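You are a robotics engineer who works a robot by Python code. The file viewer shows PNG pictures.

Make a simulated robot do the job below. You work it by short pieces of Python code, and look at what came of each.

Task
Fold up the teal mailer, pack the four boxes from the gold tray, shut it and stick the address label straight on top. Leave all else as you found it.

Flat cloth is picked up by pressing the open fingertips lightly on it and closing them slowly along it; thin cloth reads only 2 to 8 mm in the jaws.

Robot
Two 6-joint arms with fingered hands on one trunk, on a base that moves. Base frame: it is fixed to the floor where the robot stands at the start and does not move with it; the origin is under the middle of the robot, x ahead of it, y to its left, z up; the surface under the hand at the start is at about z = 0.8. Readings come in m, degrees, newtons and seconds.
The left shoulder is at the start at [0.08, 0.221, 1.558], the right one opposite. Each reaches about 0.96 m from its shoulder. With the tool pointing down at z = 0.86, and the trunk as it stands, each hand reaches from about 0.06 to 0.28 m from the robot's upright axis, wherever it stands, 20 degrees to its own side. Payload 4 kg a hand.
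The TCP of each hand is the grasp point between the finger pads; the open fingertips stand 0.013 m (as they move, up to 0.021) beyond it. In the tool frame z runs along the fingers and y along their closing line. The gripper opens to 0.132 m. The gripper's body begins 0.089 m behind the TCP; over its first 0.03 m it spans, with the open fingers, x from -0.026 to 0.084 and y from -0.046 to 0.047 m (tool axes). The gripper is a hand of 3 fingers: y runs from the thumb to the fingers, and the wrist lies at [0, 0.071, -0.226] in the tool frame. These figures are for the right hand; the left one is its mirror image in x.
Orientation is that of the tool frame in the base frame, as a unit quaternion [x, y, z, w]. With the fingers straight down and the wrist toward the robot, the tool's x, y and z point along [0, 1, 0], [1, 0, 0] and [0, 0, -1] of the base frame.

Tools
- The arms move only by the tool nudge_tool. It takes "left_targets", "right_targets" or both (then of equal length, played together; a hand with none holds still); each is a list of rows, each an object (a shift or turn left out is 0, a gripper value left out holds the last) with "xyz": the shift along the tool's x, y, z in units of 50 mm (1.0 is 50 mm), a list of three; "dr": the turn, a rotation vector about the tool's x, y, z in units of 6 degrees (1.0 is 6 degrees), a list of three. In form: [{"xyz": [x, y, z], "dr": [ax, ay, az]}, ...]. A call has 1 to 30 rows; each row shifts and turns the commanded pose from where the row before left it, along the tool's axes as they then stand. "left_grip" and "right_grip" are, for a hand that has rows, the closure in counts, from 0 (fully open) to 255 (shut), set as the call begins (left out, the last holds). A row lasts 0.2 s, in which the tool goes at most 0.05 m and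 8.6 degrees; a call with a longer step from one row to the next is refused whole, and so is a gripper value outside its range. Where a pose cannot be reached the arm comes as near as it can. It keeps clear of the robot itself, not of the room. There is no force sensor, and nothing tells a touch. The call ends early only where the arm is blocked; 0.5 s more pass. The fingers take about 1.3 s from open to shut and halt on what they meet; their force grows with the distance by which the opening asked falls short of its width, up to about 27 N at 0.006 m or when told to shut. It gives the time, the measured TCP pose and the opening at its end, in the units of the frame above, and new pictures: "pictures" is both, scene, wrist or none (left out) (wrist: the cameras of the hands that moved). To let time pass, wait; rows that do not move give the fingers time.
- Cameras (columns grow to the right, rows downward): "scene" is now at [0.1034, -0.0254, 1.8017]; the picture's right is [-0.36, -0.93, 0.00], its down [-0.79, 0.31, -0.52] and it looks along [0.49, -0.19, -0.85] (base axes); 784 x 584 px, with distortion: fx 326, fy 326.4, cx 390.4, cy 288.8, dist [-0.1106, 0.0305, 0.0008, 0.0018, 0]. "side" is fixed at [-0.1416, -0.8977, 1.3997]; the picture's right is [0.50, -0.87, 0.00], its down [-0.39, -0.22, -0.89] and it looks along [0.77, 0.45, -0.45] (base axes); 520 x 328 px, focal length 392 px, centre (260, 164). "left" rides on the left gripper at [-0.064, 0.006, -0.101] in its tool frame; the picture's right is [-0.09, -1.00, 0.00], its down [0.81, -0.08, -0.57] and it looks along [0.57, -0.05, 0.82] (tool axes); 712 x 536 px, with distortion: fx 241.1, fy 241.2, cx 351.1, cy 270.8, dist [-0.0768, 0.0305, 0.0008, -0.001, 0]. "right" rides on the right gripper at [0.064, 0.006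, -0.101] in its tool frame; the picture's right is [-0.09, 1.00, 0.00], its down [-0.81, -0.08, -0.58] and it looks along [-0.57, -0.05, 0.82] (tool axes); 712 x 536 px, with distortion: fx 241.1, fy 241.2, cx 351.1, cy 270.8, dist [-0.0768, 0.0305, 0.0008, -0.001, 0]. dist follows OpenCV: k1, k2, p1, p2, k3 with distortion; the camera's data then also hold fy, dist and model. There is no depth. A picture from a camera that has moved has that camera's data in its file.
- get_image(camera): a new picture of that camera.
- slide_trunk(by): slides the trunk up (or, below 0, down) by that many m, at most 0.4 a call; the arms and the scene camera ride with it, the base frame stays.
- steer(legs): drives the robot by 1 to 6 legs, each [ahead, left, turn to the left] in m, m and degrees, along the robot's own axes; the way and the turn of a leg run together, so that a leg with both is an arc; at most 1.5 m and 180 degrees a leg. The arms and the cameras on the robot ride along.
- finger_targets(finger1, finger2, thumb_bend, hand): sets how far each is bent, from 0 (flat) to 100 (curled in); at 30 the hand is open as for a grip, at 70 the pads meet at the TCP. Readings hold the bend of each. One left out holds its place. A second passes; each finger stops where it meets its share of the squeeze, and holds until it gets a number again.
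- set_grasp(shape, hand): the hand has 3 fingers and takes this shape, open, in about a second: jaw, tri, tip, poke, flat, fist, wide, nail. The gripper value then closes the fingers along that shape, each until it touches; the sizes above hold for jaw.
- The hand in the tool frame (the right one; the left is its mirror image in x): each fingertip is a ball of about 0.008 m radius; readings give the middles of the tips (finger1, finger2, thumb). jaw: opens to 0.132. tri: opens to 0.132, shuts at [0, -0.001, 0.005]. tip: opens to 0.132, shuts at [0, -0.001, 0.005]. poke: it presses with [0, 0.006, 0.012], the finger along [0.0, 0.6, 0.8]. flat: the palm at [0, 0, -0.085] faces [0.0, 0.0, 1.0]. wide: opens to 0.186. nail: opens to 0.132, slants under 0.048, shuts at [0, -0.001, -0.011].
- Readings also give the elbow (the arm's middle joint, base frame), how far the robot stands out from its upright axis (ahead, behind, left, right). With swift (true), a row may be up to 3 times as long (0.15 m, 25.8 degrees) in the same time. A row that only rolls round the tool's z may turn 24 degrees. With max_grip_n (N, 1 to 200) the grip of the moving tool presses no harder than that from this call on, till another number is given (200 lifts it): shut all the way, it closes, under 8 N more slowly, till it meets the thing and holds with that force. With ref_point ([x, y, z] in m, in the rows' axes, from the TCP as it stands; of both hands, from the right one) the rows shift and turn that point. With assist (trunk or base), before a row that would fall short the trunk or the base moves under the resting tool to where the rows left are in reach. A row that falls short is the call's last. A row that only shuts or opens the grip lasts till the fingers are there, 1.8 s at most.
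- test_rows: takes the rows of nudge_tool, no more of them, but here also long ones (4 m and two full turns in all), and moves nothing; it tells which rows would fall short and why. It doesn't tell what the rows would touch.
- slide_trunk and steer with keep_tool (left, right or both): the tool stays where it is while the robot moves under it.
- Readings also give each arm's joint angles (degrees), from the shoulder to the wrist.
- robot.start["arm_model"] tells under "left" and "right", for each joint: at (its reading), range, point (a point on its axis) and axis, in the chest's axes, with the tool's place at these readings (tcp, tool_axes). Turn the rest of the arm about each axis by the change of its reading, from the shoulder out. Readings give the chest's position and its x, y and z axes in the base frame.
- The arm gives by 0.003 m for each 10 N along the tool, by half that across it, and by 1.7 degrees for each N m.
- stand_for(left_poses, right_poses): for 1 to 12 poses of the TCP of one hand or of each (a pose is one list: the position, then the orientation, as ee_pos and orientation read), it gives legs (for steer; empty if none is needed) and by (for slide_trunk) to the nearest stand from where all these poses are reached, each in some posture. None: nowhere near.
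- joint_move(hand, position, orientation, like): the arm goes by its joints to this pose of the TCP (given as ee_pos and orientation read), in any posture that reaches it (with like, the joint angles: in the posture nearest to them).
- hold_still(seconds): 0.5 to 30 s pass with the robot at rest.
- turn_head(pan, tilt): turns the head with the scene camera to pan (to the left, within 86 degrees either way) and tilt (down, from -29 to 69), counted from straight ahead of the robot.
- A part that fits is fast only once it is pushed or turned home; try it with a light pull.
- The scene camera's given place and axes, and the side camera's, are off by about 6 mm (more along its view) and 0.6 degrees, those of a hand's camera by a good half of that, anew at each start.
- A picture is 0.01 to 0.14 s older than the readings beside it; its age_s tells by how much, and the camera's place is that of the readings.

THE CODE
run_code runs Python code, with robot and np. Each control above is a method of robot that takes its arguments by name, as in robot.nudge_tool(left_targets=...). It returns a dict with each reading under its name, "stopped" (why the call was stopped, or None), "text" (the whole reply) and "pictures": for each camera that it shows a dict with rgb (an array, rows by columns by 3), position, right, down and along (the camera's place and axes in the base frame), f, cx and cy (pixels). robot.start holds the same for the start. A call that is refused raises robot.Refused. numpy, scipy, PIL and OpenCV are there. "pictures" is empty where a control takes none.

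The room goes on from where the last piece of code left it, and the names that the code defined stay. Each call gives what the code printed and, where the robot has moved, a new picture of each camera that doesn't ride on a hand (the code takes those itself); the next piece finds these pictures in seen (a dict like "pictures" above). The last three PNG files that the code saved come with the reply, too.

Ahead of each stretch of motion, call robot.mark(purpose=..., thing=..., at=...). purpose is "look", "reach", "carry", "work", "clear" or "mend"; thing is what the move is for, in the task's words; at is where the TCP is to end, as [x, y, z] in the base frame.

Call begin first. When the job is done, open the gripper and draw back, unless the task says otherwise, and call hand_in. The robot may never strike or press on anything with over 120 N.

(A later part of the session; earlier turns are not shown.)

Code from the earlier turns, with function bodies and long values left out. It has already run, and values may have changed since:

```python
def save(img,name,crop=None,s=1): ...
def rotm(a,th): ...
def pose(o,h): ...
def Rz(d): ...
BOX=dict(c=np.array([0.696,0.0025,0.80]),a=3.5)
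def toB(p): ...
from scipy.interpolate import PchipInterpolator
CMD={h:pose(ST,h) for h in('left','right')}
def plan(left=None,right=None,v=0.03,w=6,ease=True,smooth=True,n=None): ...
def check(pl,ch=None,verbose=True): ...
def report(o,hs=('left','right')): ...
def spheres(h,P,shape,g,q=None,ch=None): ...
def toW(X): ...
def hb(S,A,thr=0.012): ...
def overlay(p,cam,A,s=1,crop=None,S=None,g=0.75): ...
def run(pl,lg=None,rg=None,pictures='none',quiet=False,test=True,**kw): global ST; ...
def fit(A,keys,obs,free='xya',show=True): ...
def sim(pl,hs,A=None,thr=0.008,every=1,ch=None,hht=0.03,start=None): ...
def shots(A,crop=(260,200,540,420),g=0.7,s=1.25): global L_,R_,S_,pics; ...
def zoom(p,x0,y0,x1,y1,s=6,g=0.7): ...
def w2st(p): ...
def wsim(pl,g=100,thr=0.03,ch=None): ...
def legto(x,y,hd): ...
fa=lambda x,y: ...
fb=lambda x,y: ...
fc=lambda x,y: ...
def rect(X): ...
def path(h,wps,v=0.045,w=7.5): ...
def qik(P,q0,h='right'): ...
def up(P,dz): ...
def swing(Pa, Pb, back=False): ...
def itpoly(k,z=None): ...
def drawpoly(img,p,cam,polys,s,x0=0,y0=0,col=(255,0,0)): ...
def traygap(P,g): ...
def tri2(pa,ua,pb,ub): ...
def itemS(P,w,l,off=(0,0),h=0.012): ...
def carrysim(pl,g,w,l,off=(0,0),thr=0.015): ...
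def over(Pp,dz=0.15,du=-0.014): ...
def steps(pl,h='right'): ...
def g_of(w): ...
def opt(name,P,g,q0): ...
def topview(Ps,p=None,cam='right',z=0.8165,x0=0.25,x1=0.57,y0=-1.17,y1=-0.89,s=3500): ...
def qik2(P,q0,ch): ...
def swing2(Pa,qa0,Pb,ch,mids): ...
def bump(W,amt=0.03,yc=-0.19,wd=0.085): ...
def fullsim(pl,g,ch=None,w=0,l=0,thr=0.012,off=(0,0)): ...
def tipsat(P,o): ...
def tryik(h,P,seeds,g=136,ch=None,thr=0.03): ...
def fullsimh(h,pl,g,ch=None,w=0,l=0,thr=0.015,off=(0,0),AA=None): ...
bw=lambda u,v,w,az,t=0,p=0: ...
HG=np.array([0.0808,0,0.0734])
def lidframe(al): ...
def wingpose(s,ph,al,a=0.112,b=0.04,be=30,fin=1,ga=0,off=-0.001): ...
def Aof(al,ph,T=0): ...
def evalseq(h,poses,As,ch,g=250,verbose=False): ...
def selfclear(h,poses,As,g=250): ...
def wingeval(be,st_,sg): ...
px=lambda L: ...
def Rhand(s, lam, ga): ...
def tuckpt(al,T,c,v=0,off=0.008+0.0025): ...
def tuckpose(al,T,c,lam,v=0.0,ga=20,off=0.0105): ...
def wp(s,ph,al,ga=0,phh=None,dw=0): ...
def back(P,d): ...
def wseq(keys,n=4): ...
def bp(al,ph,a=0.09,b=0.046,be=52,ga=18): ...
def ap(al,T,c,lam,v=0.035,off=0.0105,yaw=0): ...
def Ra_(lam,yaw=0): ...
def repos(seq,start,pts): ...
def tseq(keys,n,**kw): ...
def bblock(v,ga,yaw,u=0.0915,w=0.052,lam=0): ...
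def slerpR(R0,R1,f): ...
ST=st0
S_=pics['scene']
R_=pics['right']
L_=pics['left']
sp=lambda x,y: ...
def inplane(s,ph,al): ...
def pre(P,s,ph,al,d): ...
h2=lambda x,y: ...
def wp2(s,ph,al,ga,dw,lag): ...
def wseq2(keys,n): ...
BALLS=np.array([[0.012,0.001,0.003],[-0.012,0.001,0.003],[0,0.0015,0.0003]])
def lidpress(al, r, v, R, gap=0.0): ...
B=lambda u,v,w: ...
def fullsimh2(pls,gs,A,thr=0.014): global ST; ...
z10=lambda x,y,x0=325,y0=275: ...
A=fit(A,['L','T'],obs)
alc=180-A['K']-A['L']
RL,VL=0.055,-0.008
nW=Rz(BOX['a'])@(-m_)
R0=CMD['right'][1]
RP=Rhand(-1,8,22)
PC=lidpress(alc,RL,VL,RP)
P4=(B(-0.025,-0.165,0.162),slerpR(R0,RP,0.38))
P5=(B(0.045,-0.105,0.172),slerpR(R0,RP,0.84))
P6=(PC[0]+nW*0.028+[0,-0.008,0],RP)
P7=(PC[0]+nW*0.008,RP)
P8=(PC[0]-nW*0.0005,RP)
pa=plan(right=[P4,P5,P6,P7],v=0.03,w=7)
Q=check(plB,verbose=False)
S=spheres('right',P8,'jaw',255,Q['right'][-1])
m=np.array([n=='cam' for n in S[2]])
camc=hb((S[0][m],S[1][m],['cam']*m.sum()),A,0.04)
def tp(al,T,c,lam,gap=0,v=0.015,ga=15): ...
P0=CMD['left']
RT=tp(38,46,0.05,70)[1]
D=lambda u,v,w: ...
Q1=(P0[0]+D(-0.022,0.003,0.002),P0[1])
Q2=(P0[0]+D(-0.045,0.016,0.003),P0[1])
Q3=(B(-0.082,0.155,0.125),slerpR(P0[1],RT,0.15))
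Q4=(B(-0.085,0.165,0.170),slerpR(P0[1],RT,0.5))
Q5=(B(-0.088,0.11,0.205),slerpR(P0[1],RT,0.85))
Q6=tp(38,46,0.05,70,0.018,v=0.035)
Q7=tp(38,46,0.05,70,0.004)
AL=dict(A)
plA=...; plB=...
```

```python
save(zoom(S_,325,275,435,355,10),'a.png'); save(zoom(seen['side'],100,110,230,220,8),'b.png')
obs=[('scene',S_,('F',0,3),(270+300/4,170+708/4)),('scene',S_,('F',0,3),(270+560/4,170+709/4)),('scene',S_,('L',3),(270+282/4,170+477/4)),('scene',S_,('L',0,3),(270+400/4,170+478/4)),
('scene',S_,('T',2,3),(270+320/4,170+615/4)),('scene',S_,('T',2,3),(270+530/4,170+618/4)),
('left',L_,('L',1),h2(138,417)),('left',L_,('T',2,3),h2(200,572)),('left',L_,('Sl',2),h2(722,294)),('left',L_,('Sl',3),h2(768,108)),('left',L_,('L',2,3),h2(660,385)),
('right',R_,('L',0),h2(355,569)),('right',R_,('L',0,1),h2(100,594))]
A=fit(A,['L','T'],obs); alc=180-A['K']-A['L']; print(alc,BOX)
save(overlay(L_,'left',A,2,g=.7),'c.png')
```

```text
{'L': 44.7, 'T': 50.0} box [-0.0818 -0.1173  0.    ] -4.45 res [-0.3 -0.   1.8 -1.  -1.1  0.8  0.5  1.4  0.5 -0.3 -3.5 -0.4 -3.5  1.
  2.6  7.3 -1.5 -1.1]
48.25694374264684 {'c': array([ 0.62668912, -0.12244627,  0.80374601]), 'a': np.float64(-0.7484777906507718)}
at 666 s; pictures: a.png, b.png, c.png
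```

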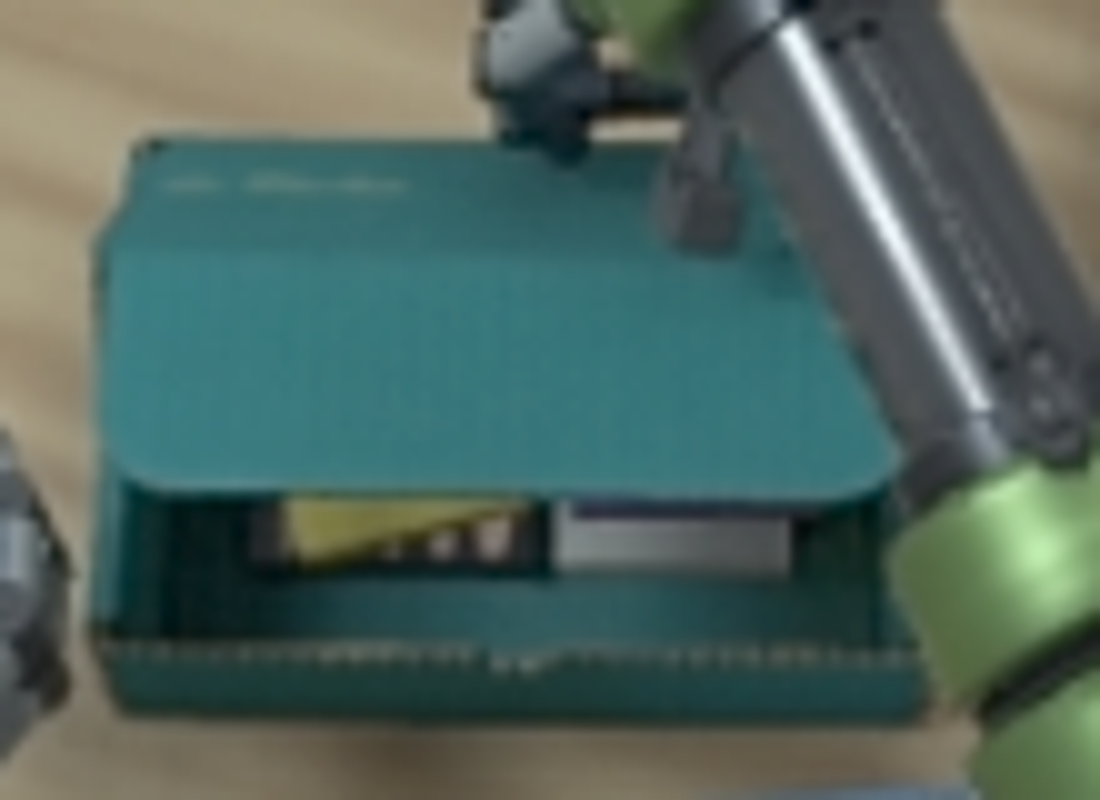

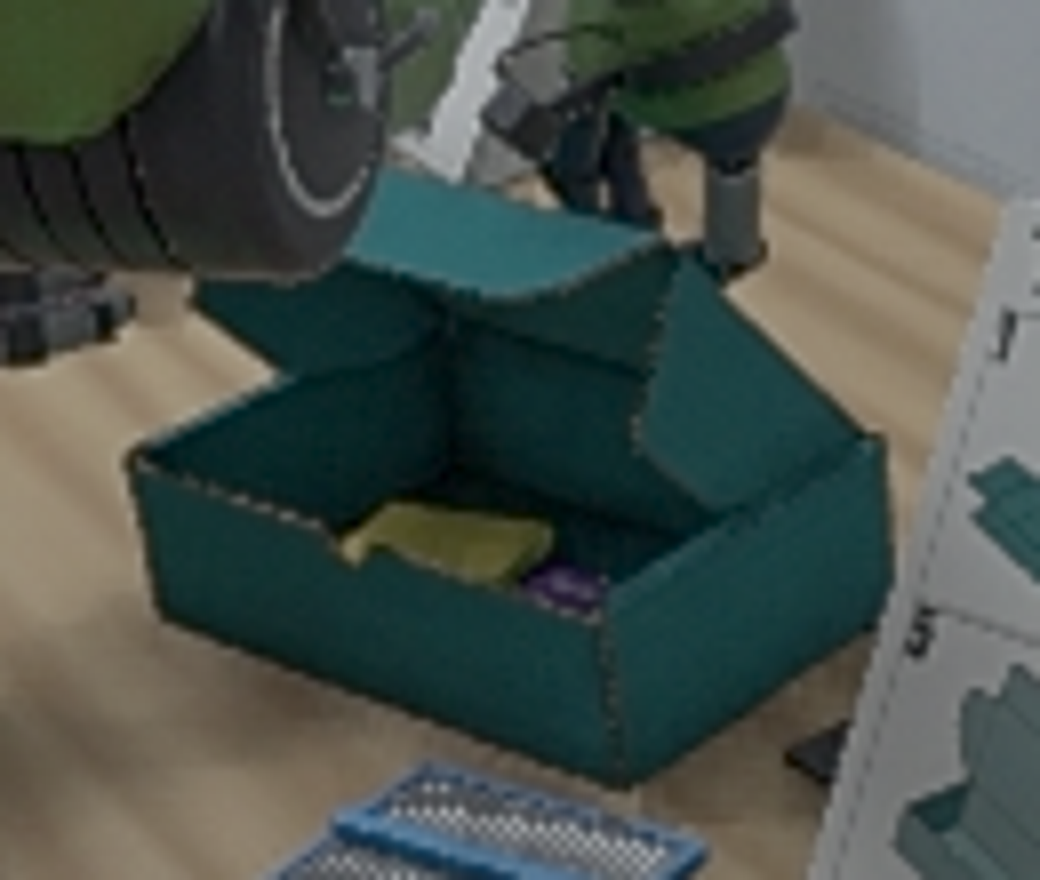

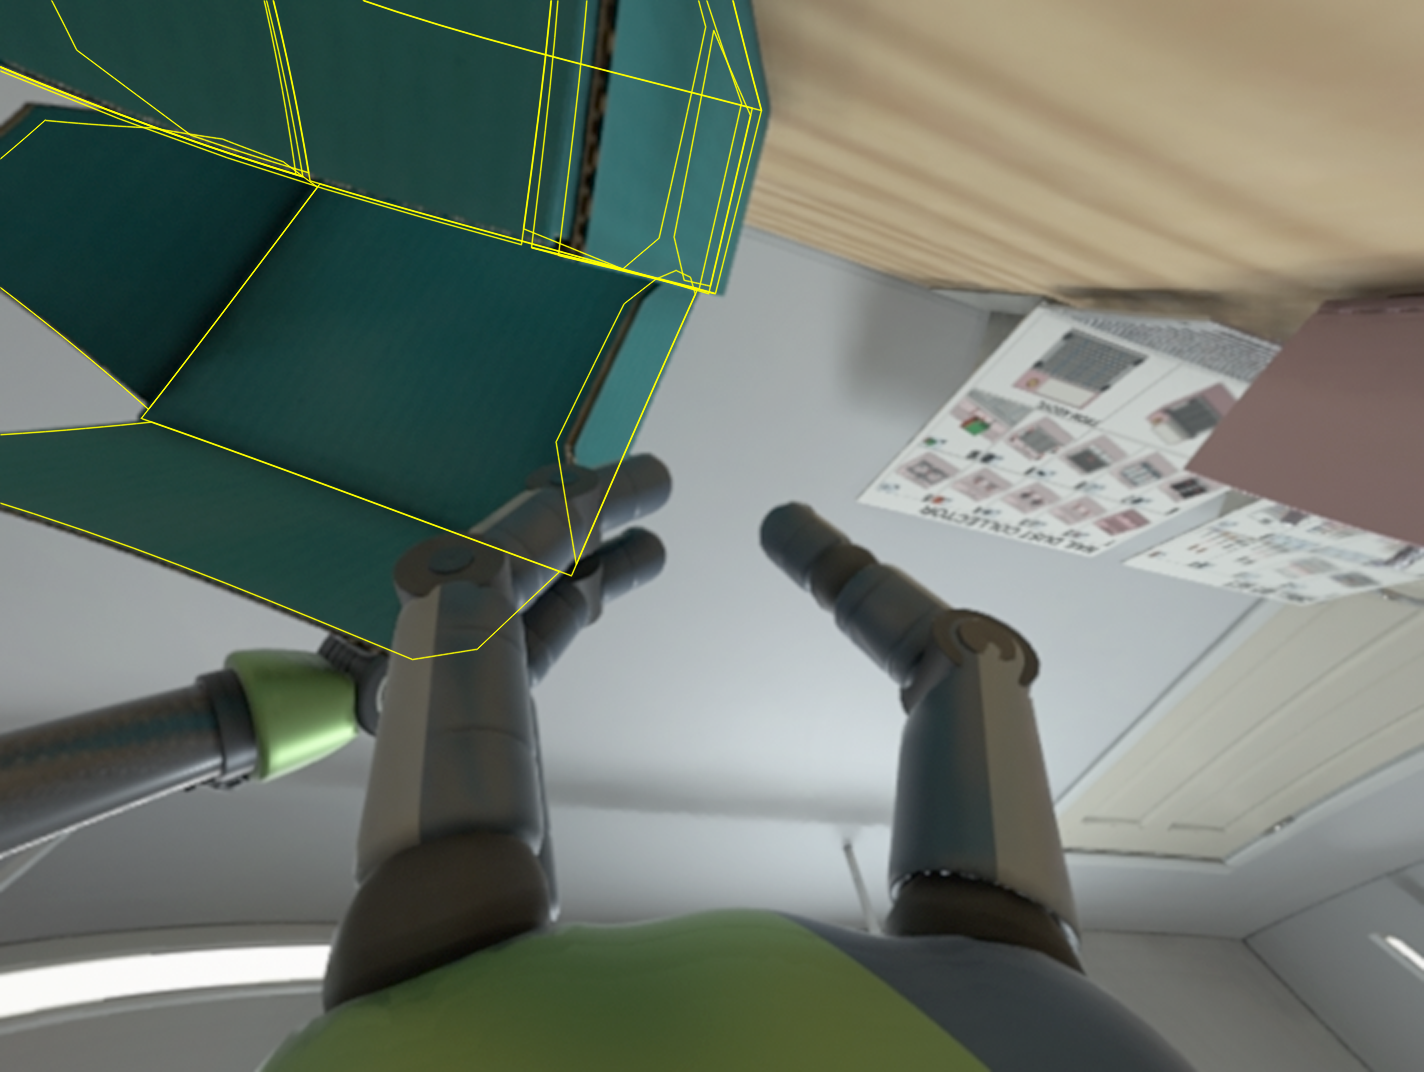

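```python
def ballinfo(h,al):
    p,R=pose(ST,h); X=toB(p+BALLS@R.T); hh_,m=lidframe(al)
    return [(round(float((x-HG)@hh_),4),round(float(-(x-HG)@m-0.011),4),round(float(x[1]),3)) for x in X]
print(ballinfo('right',alc))
P0=CMD['left']; print(toB(P0[0]))
RT=tp(48,50,0.05,65)[1]
Q4=(B(-0.075,0.168,0.175),slerpR(P0[1],RT,0.4))
Q5=(B(-0.075,0.125,0.222),slerpR(P0[1],RT,0.85))
Q6=tp(48.3,50,0.05,65,0.02,v=0.045); Q7=tp(48.3,50,0.05,65,0.004,v=0.025)
print(toB(Q6[0]),toB(Q7[0]))
plB,=fullsimh2([lambda:plan(left=[Q4,Q5,Q6,Q7],v=0.028,w=6)],[((208,255),(255,255))],A,0.025)
S=spheres('right',CMD['right'],'jaw',255,ST['right_joint angles']); m=np.array([n=='cam' for n in S[2]])
print(hb((S[0][m],S[1][m],['cam']*m.sum()),A,0.04))
```

```text
[(0.0465, -0.0015, -0.01), (0.0332, 0.0184, -0.012), (0.0421, 0.0099, -0.012)]
[-0.05757579  0.16087386  0.125     ]
[-0.06686987  0.04674238  0.22651642] [-0.06639521  0.02674238  0.21052346]
left rows 10 min margin 22 max err 0.0001 max joint step 12 end q [-50. -23.   0. 118. -66. -80. -21.]
4  L{T: (24, f12)}
5  L{T: (21, f12)}
6  L{T: (22, f12)}
7  L{T: (23, f12)}
8  L{T: (20, f12)}
9  L{T: (7, f12)}
{'L': (10, 'cam'), 'T': (10, 'cam')}
at 666 s; pictures: none, as the robot has not moved
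```

```python
RP=CMD['right'][1]
def both(keys,n):
    K=np.array(keys,float); t=np.linspace(0,len(K)-1,n*(len(K)-1)+1)[1:]
    V=PchipInterpolator(np.arange(len(K)),K)(t)
    Lq=[tp(al,T,c,lam,gap,v=0.02) for al,T,c,lam,gap,r,gr,dl in V]
    Rq=[lidpress(al,r,-0.011,Rz(BOX['a'])@rotm((0,1,0),np.radians(-dl))@Rz(-BOX['a'])@RP,gr) for al,T,c,lam,gap,r,gr,dl in V]
    return V,Lq,Rq
print(toB(CMD['right'][0]),toB(lidpress(48.3,0.047,-0.011,RP,-0.001)[0]))
V,Lq,Rq=both([(48.3,50,0.05,65,0.004,0.047,-0.0005,0),(46.5,51,0.05,65,0,0.048,0.0005,0),(42,54,0.05,67,0,0.052,0.001,0),(37,60,0.049,69,0,0.055,0.0005,0)],2)
pl={'left':plB['left']+Lq,'right':[CMD['right']]*len(plB['left'])+Rq}
NB=len(plB['left'])
def Af(s):
    i=int(round(s*len(pl['left'])))-1-NB
    return A if i<0 else Aof(V[i][0],90,V[i][1])
sim(pl,{'left':('jaw',208,255),'right':('jaw',255,255)},Af,thr=0.008,hht=0.04)
robot.mark(purpose='work',thing='teal mailer tuck flap',at=[float(x) for x in Lq[-1][0]])
run(pl,lg=255)
A=Aof(37,90,60); shots(A,crop=(270,170,500,390))
```

```text
[ 0.06700511 -0.01400897  0.11949218] [ 0.06836625 -0.01389642  0.1191979 ]
left rows 16 min margin 22 max err 0.0001 max joint step 12 end q [-56. -24.   0. 108. -71. -82.  -7.]
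right rows 16 min margin 14 max err 0.0001 max joint step 1 end q [ -25.   18.    0.   81.  -20. -101.  -63.]
0  R{L: (2, f12)}
1  R{L: (2, f12)}
2  R{L: (2, f12)}
3  R{L: (2, f12)}
4  R{L: (2, f12)}
5  R{L: (2, f12)}
6  R{L: (2, f12)}
7  R{L: (2, f12)}
8  R{L: (2, f12)}
9  L{T: (7, f12)} R{L: (2, f12)}
10  L{T: (4, f12)} R{L: (4, f12)}
11  L{T: (3, f12)} R{L: (4, f12)}
12  L{T: (3, f12)} R{L: (5, f12)}
13  L{T: (3, f12)} R{L: (5, f12)}
14  L{T: (3, f12)} R{L: (5, f12)}
15  L{T: (3, f12)} R{L: (4, f12)}
left box [-0.0873  0.0218  0.1672] err mm [-1.1  0.1  0.7] deg 0.3 w 0.0 bend [73.0, 73.0, 73.0]
right box [ 0.0563 -0.0137  0.1179] err mm [ 1.1  0.2 -1.9] deg 0.3 w 0.0 bend [73.0, 73.0, 73.0]
at 670 s; pictures: scene, side, a.png, b.png, c.png
```

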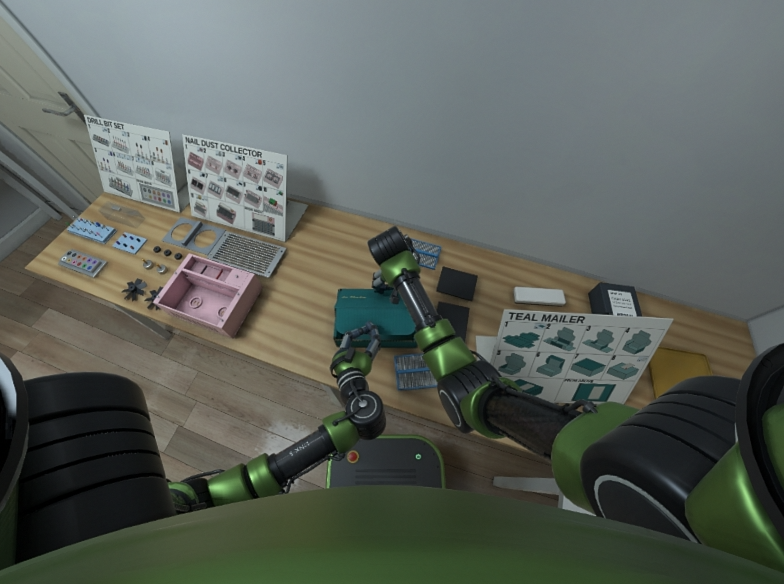

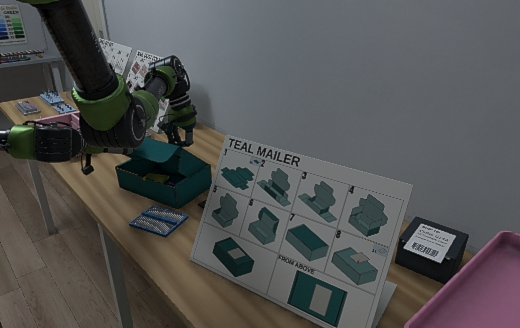

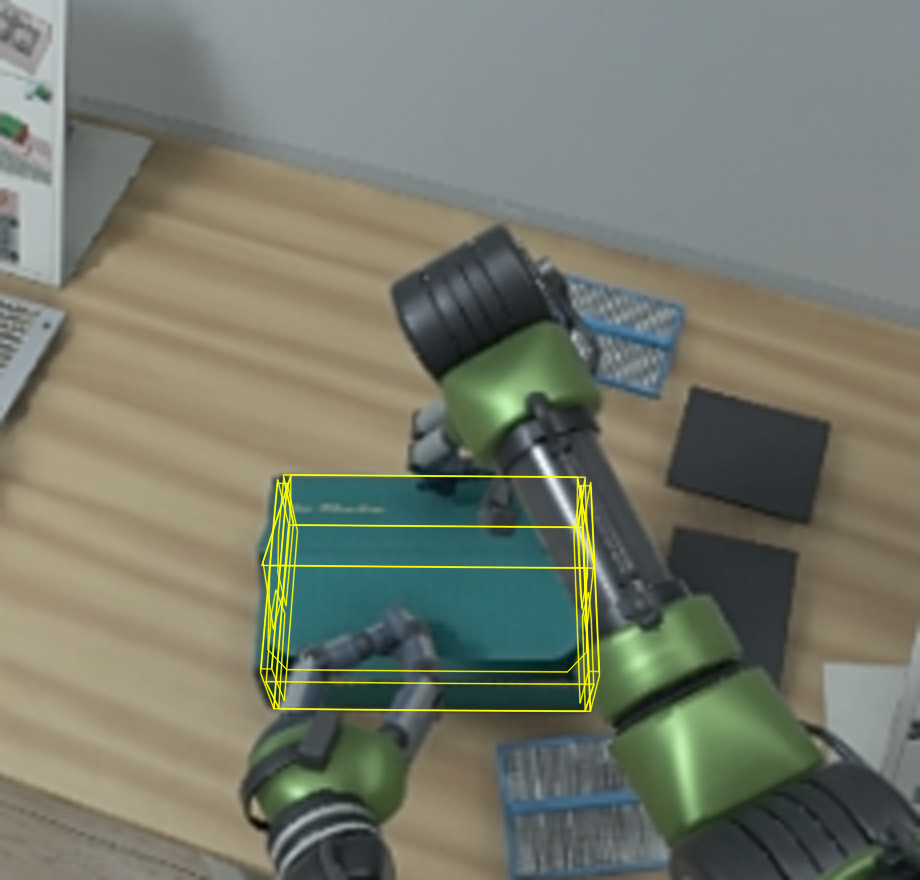

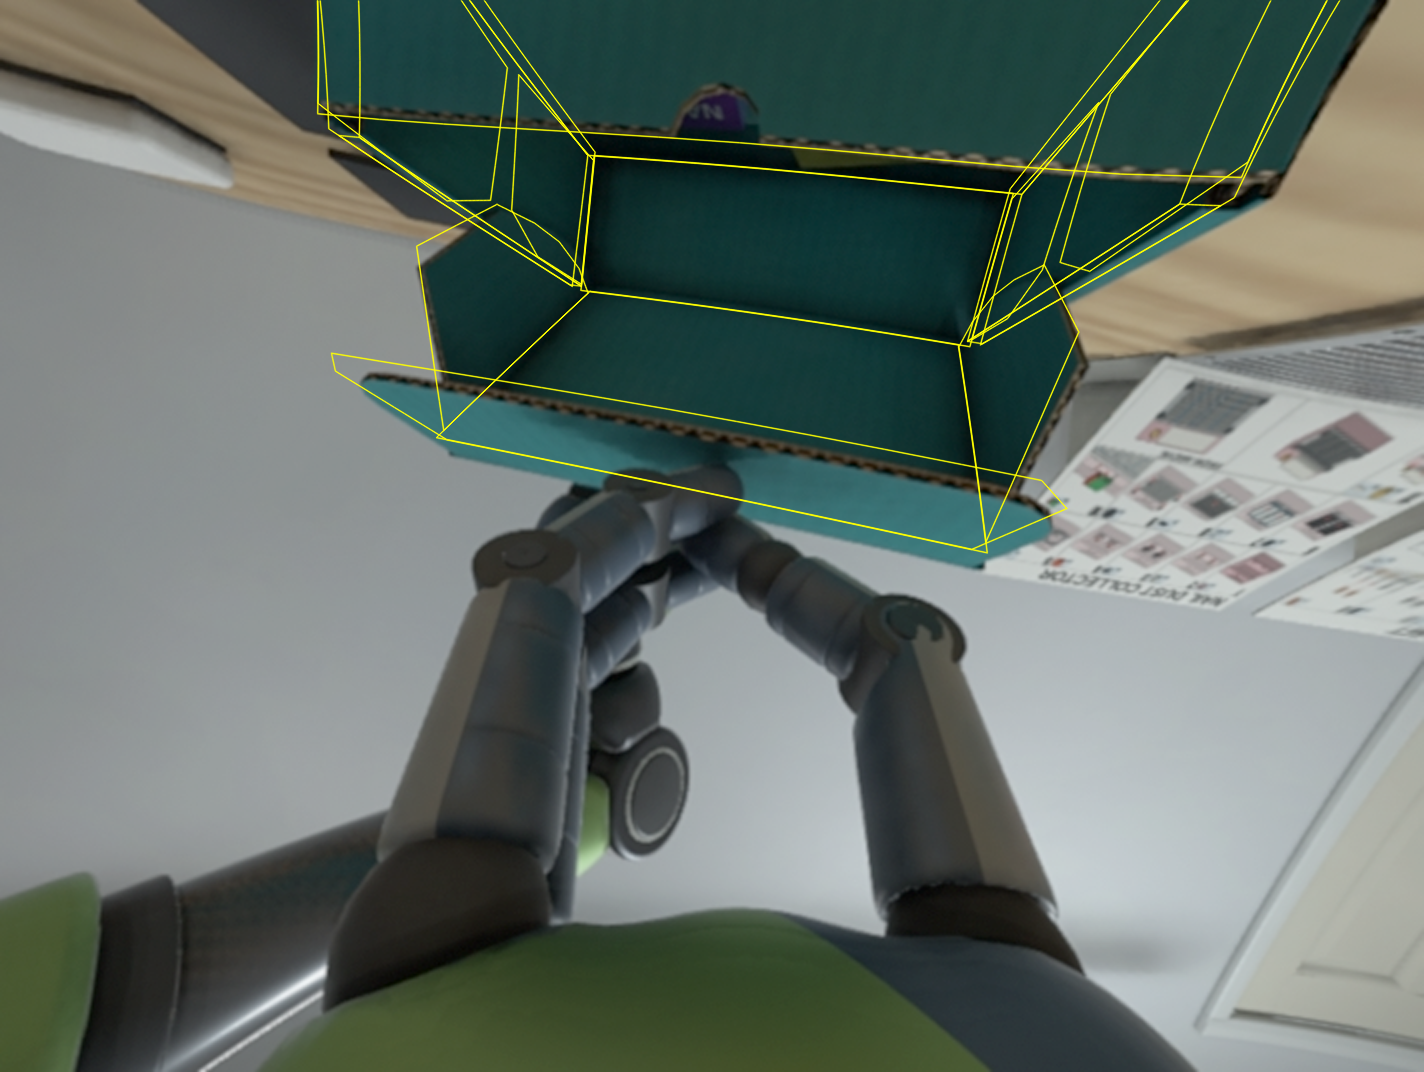

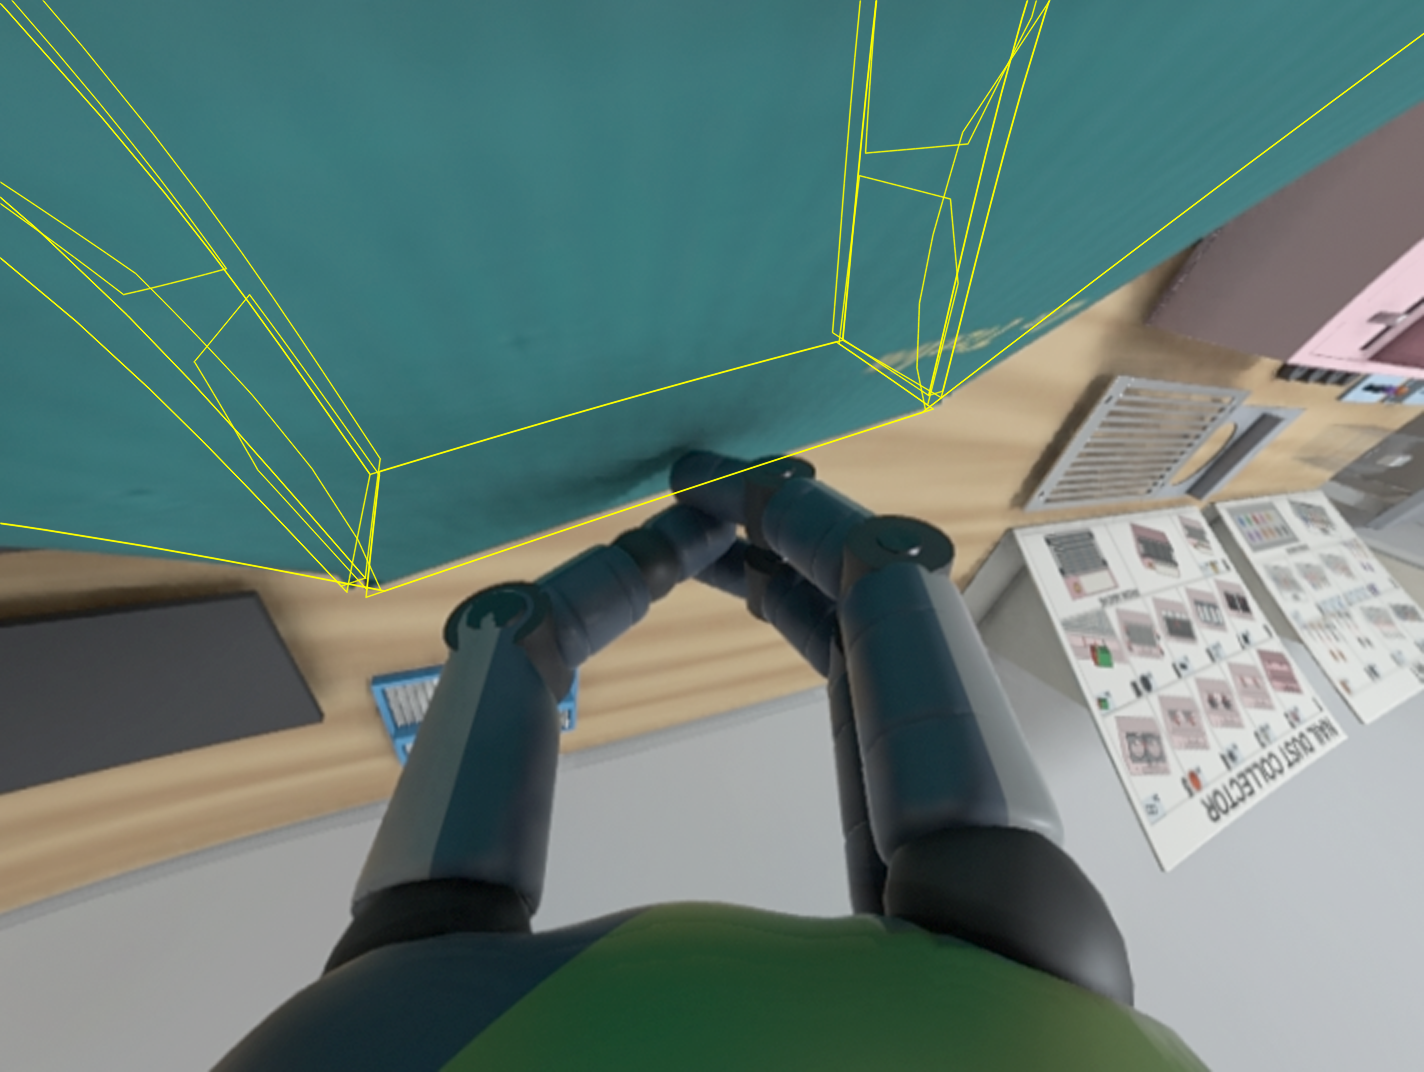

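```python
obs=[('scene',S_,('F',0,3),(270+480/4,170+708/4)),('scene',S_,('F',0,3),(270+560/4,170+709/4)),('scene',S_,('L',3),(270+281/4,170+477/4)),('scene',S_,('L',0,3),(270+390/4,170+478/4)),
('scene',S_,('T',2,3),(270+520/4,170+660/4)),
('left',L_,('L',1),h2(447,450)),('left',L_,('L',2),h2(984,564)),('left',L_,('T',2,3),h2(700,431)),('left',L_,('F',1),h2(322,112)),('left',L_,('F',2),h2(1262,184)),('left',L_,('L',0),h2(587,291)),('left',L_,('L',3),h2(962,345)),
('right',R_,('L',0),h2(378,587)),('right',R_,('L',3),h2(930,405))]
A=fit(A,['L','T'],obs); alc=180-A['K']-A['L']; print(alc,BOX)
def ballT(al,T):
    p,R=pose(ST,'left'); X=toB(p+BALLS@R.T); o=tuckpt(al,T,0,0,0); t=tuckpt(al,T,1,0,0)-o; n=tuckpt(al,T,0,0,1)-o
    return [(round(float((x-o)@t),4),round(float((x-o)@n-0.011),4),round(float(x[1]),3)) for x in X]
print(ballinfo('right',alc),ballT(alc,A['T']))
```

```text
{'L': 53.4, 'T': 64.1} box [-0.0821 -0.1145  0.    ] -5.07 res [ 0.5  0.5  1.5 -1.2 -1.   0.5 -0.6  0.5  1.1  0.9  0.  -0.2 -1.1 -0.7
 -2.4  2.  -0.2 -0.5  0.1  4.5 -0.9 -2.7  3.7]
39.59859274594694 {'c': array([ 0.62622018, -0.11972111,  0.80374601]), 'a': np.float64(-1.3696601491272973)}
[(0.0529, -0.0023, -0.013), (0.0368, 0.0154, -0.015), (0.0468, 0.0083, -0.014)] [(0.0381, 0.0159, 0.016), (0.0552, -0.0009, 0.016), (0.0486, 0.0095, 0.017)]
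at 670 s; pictures: none, as the robot has not moved
```

```python
print(ballinfo('right',38.6),ballT(38.6,62))
def both(keys,n):
    K=np.array(keys,float); t=np.linspace(0,len(K)-1,n*(len(K)-1)+1)[1:]
    V=PchipInterpolator(np.arange(len(K)),K)(t)
    Lq=[tp(al,T,c,lam,gap,v=0.016) for al,T,c,lam,gap,r,gr,dl in V]
    Rq=[lidpress(al,r,-0.013,Rz(BOX['a'])@rotm((0,1,0),np.radians(-dl))@Rz(-BOX['a'])@RP,gr) for al,T,c,lam,gap,r,gr,dl in V]
    return V,Lq,Rq
V,Lq,Rq=both([(38.4,62,0.053,69,-0.001,0.053,0,0),(36.5,76,0.049,73,-0.0005,0.0535,0,0),(34.5,90,0.046,78,0,0.054,0,0),(32.5,103,0.044,83,0,0.0545,0,0)],3)
pl={'left':Lq,'right':Rq}
print(steps(pl) if False else [toB(x[0]).round(4).tolist() for x in [CMD['left']]+Lq[:2]+Lq[-1:]],[toB(x[0]).round(4).tolist() for x in [CMD['right']]+Rq[:2]+Rq[-1:]])
Af=lambda s:Aof(V[int(round(s*len(V)))-1][0],90,V[int(round(s*len(V)))-1][1])
sim(pl,{'left':('jaw',255,255),'right':('jaw',255,255)},Af,thr=0.015,hht=0.04,every=3)
robot.mark(purpose='work',thing='teal mailer tuck flap',at=[float(x) for x in Lq[-1][0]])
run(pl)
A=Aof(32.5,90,103); shots(A,crop=(270,170,500,390))
```

```text
[(0.0527, -0.0014, -0.013), (0.0363, 0.016, -0.015), (0.0465, 0.0091, -0.014)] [(0.0363, 0.0164, 0.016), (0.0531, -0.0007, 0.016), (0.0466, 0.0097, 0.017)]
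[[-0.0859, 0.0181, 0.1665], [-0.0858, 0.0177, 0.1612], [-0.0844, 0.0177, 0.1562], [-0.0715, 0.0177, 0.1282]] [[0.0558, -0.016, 0.1197], [0.0569, -0.0158, 0.1187], [0.0563, -0.0158, 0.1184], [0.0521, -0.0158, 0.116]]
left rows 9 min margin 35 max err 0.0000 max joint step 3 end q [-56. -19.   0.  89. -87. -79.  17.]
right rows 9 min margin 14 max err 0.0000 max joint step 1 end q [ -26.   18.    0.   81.  -20. -101.  -62.]
2  L{T: (2, f12)} R{L: (4, f12)}
5  L{T: (3, f12)} R{L: (4, f12)}
8  L{T: (2, th2)} R{L: (4, f12)}
left box [-0.0719  0.0178  0.128 ] err mm [-0.4  0.1 -0.2] deg 0.3 w 0.0 bend [73.0, 73.0, 73.0]
right box [ 0.0545 -0.0162  0.1166] err mm [ 2.3 -0.4  0.5] deg 0.2 w 0.0 bend [73.0, 73.0, 73.0]
at 672 s; pictures: scene, side, a.png, b.png, c.png
```

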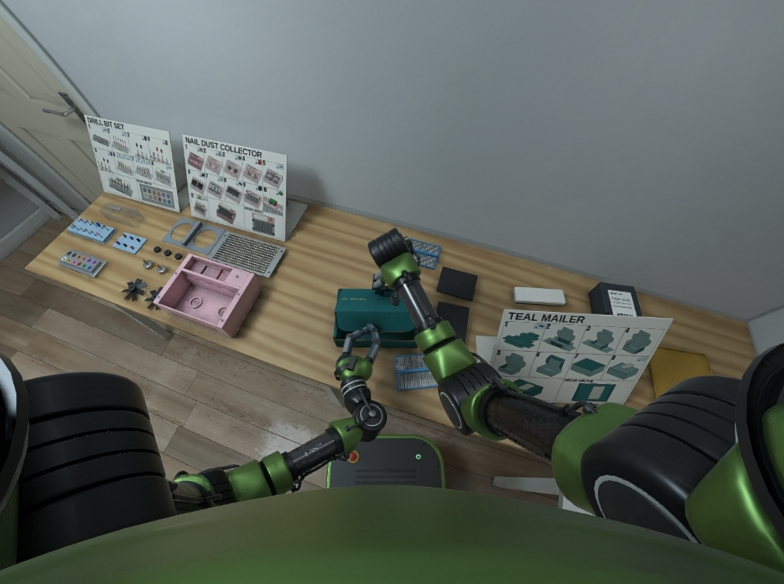

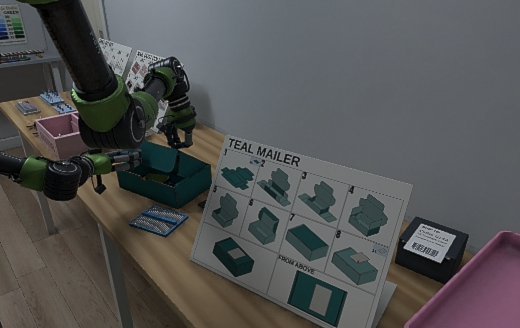

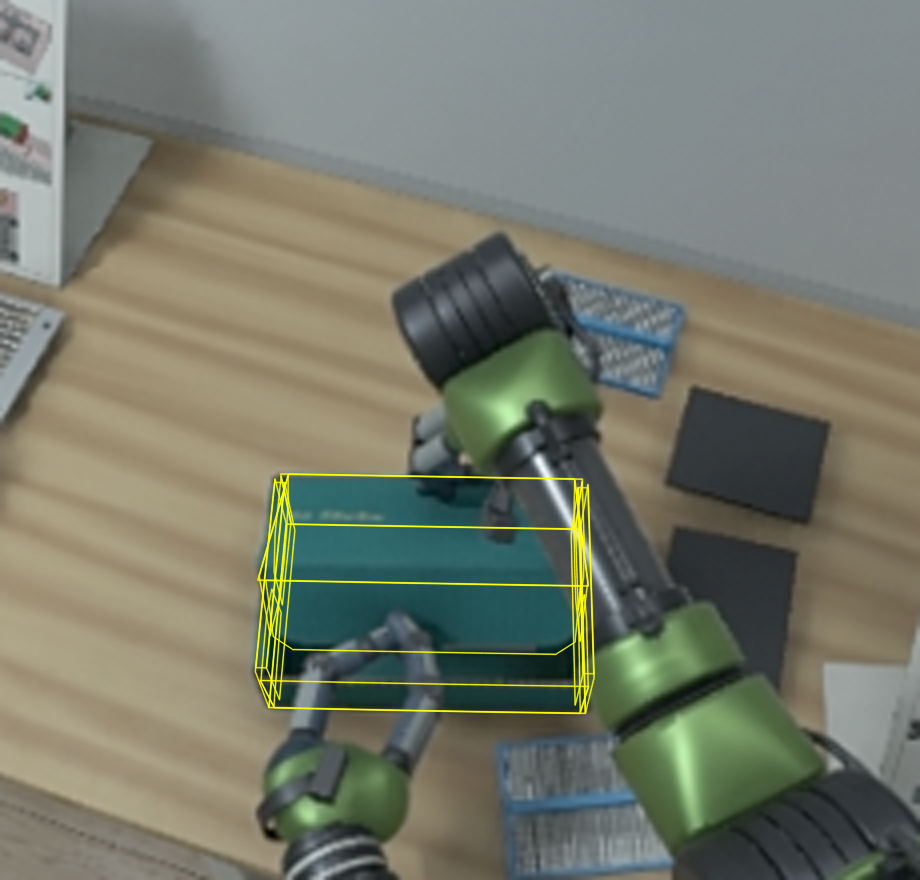

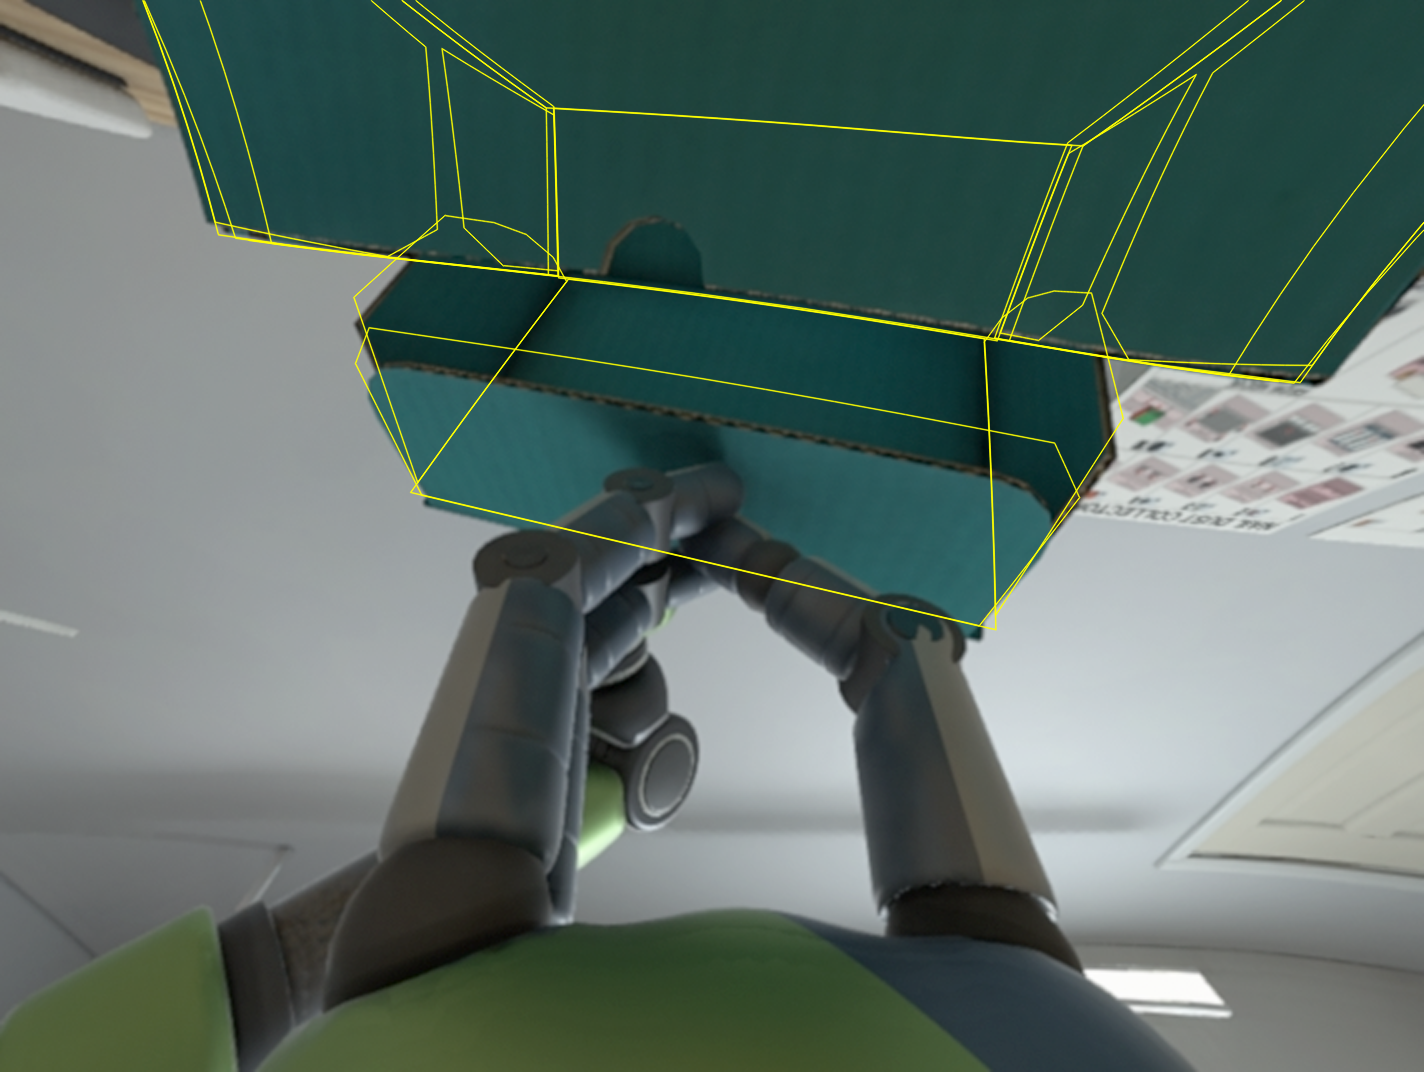

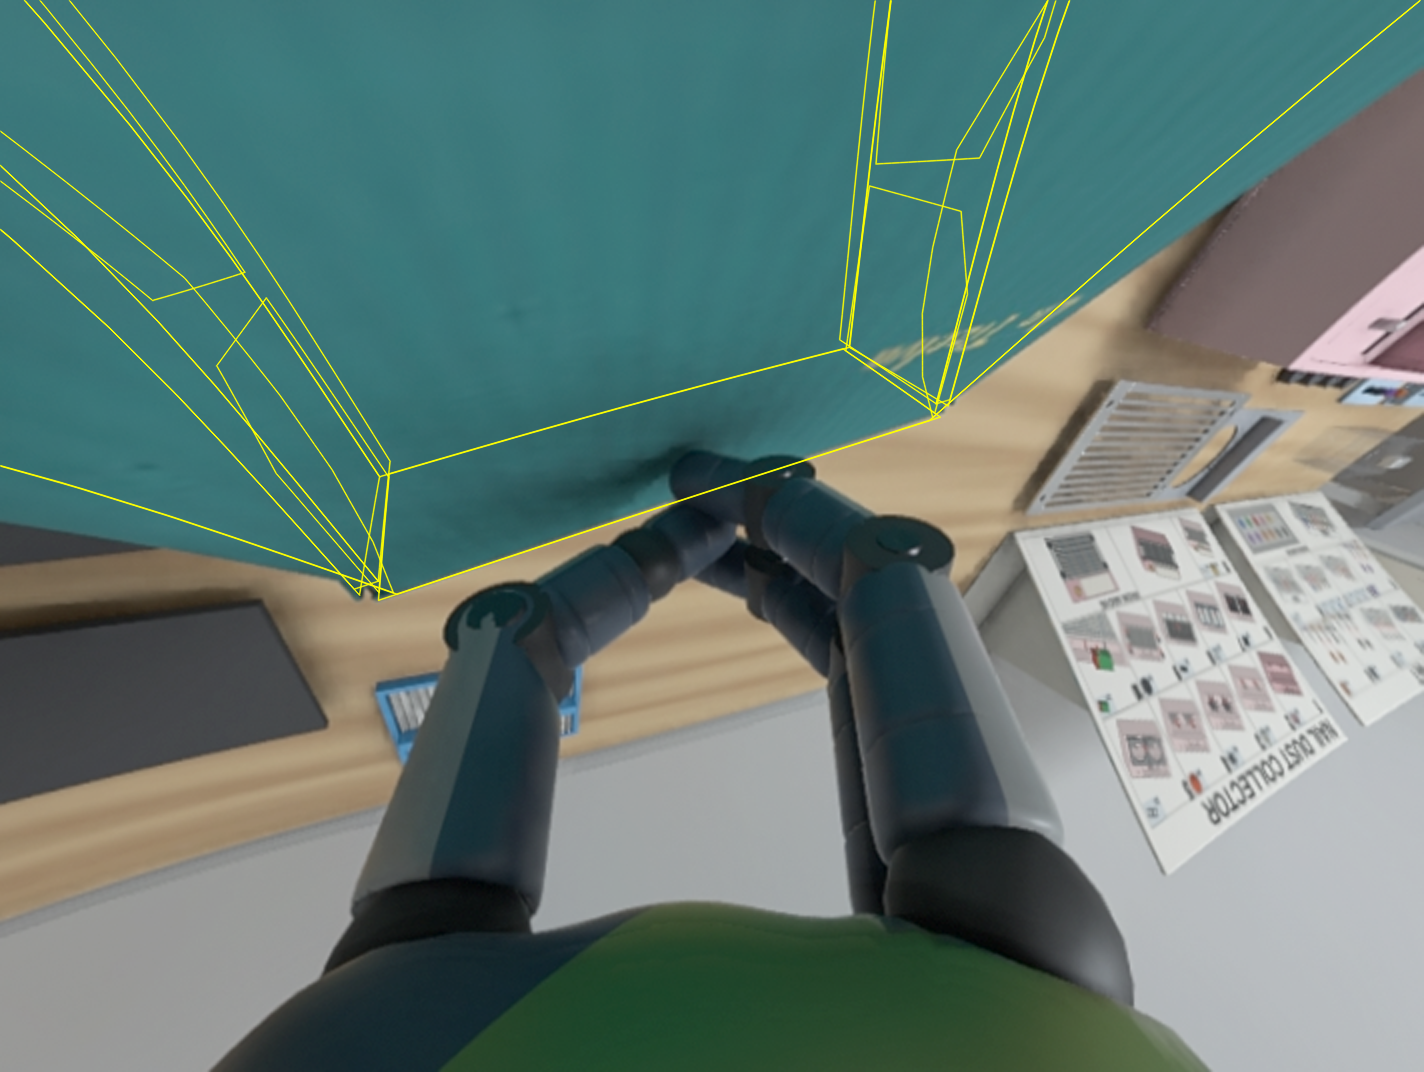

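```python
obs=[('scene',S_,('F',0,3),(270+480/4,170+708/4)),('scene',S_,('F',0,3),(270+560/4,170+709/4)),('scene',S_,('L',3),(270+281/4,170+477/4)),('scene',S_,('L',0,3),(270+390/4,170+478/4)),
('scene',S_,('T',2,3),(270+520/4,170+648/4)),
('left',L_,('L',1),h2(425,501)),('left',L_,('L',2),h2(981,637)),('left',L_,('T',2,3),h2(700,411)),('left',L_,('T',2,3),h2(420,366)),('left',L_,('T',2,3),h2(980,468)),('left',L_,('F',1),h2(222,231)),('left',L_,('F',2),h2(1303,378)),
('right',R_,('L',0),h2(390,596)),('right',R_,('L',3),h2(935,415))]
A=fit(A,['L','T'],obs); alc=180-A['K']-A['L']; print(alc,BOX)
print(ballinfo('right',alc),ballT(alc,A['T']))
print('tip',tuckpt(alc,A['T'],0.067,0,0.003))
save(overlay(L_,'left',A,2,g=.7),'c.png'); save(zoom(seen['side'],100,110,230,220,8),'b.png')
```

```text
{'L': 57.3, 'T': 102.3} box [-0.0823 -0.1144  0.    ] -4.39 res [ 0.4  0.2  1.  -0.8 -0.9 -0.6 -1.2  0.8  1.1  1.5 -0.9  0.5  0.3 -0.7
  1.9 -0.6  2.2  5.7 -0.7 -1.7  0.7]
35.66142327034775 {'c': array([ 0.62602329, -0.11962381,  0.80374601]), 'a': np.float64(-0.6910212820506633)}
[(0.0534, -0.0012, -0.014), (0.0361, 0.0154, -0.016), (0.0466, 0.009, -0.015)] [(0.0299, 0.0052, 0.017), (0.0529, -0.0015, 0.017), (0.0422, 0.0045, 0.017)]
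tip [-0.06994296  0.          0.1002185 ]
at 672 s; pictures: c.png, b.png
```

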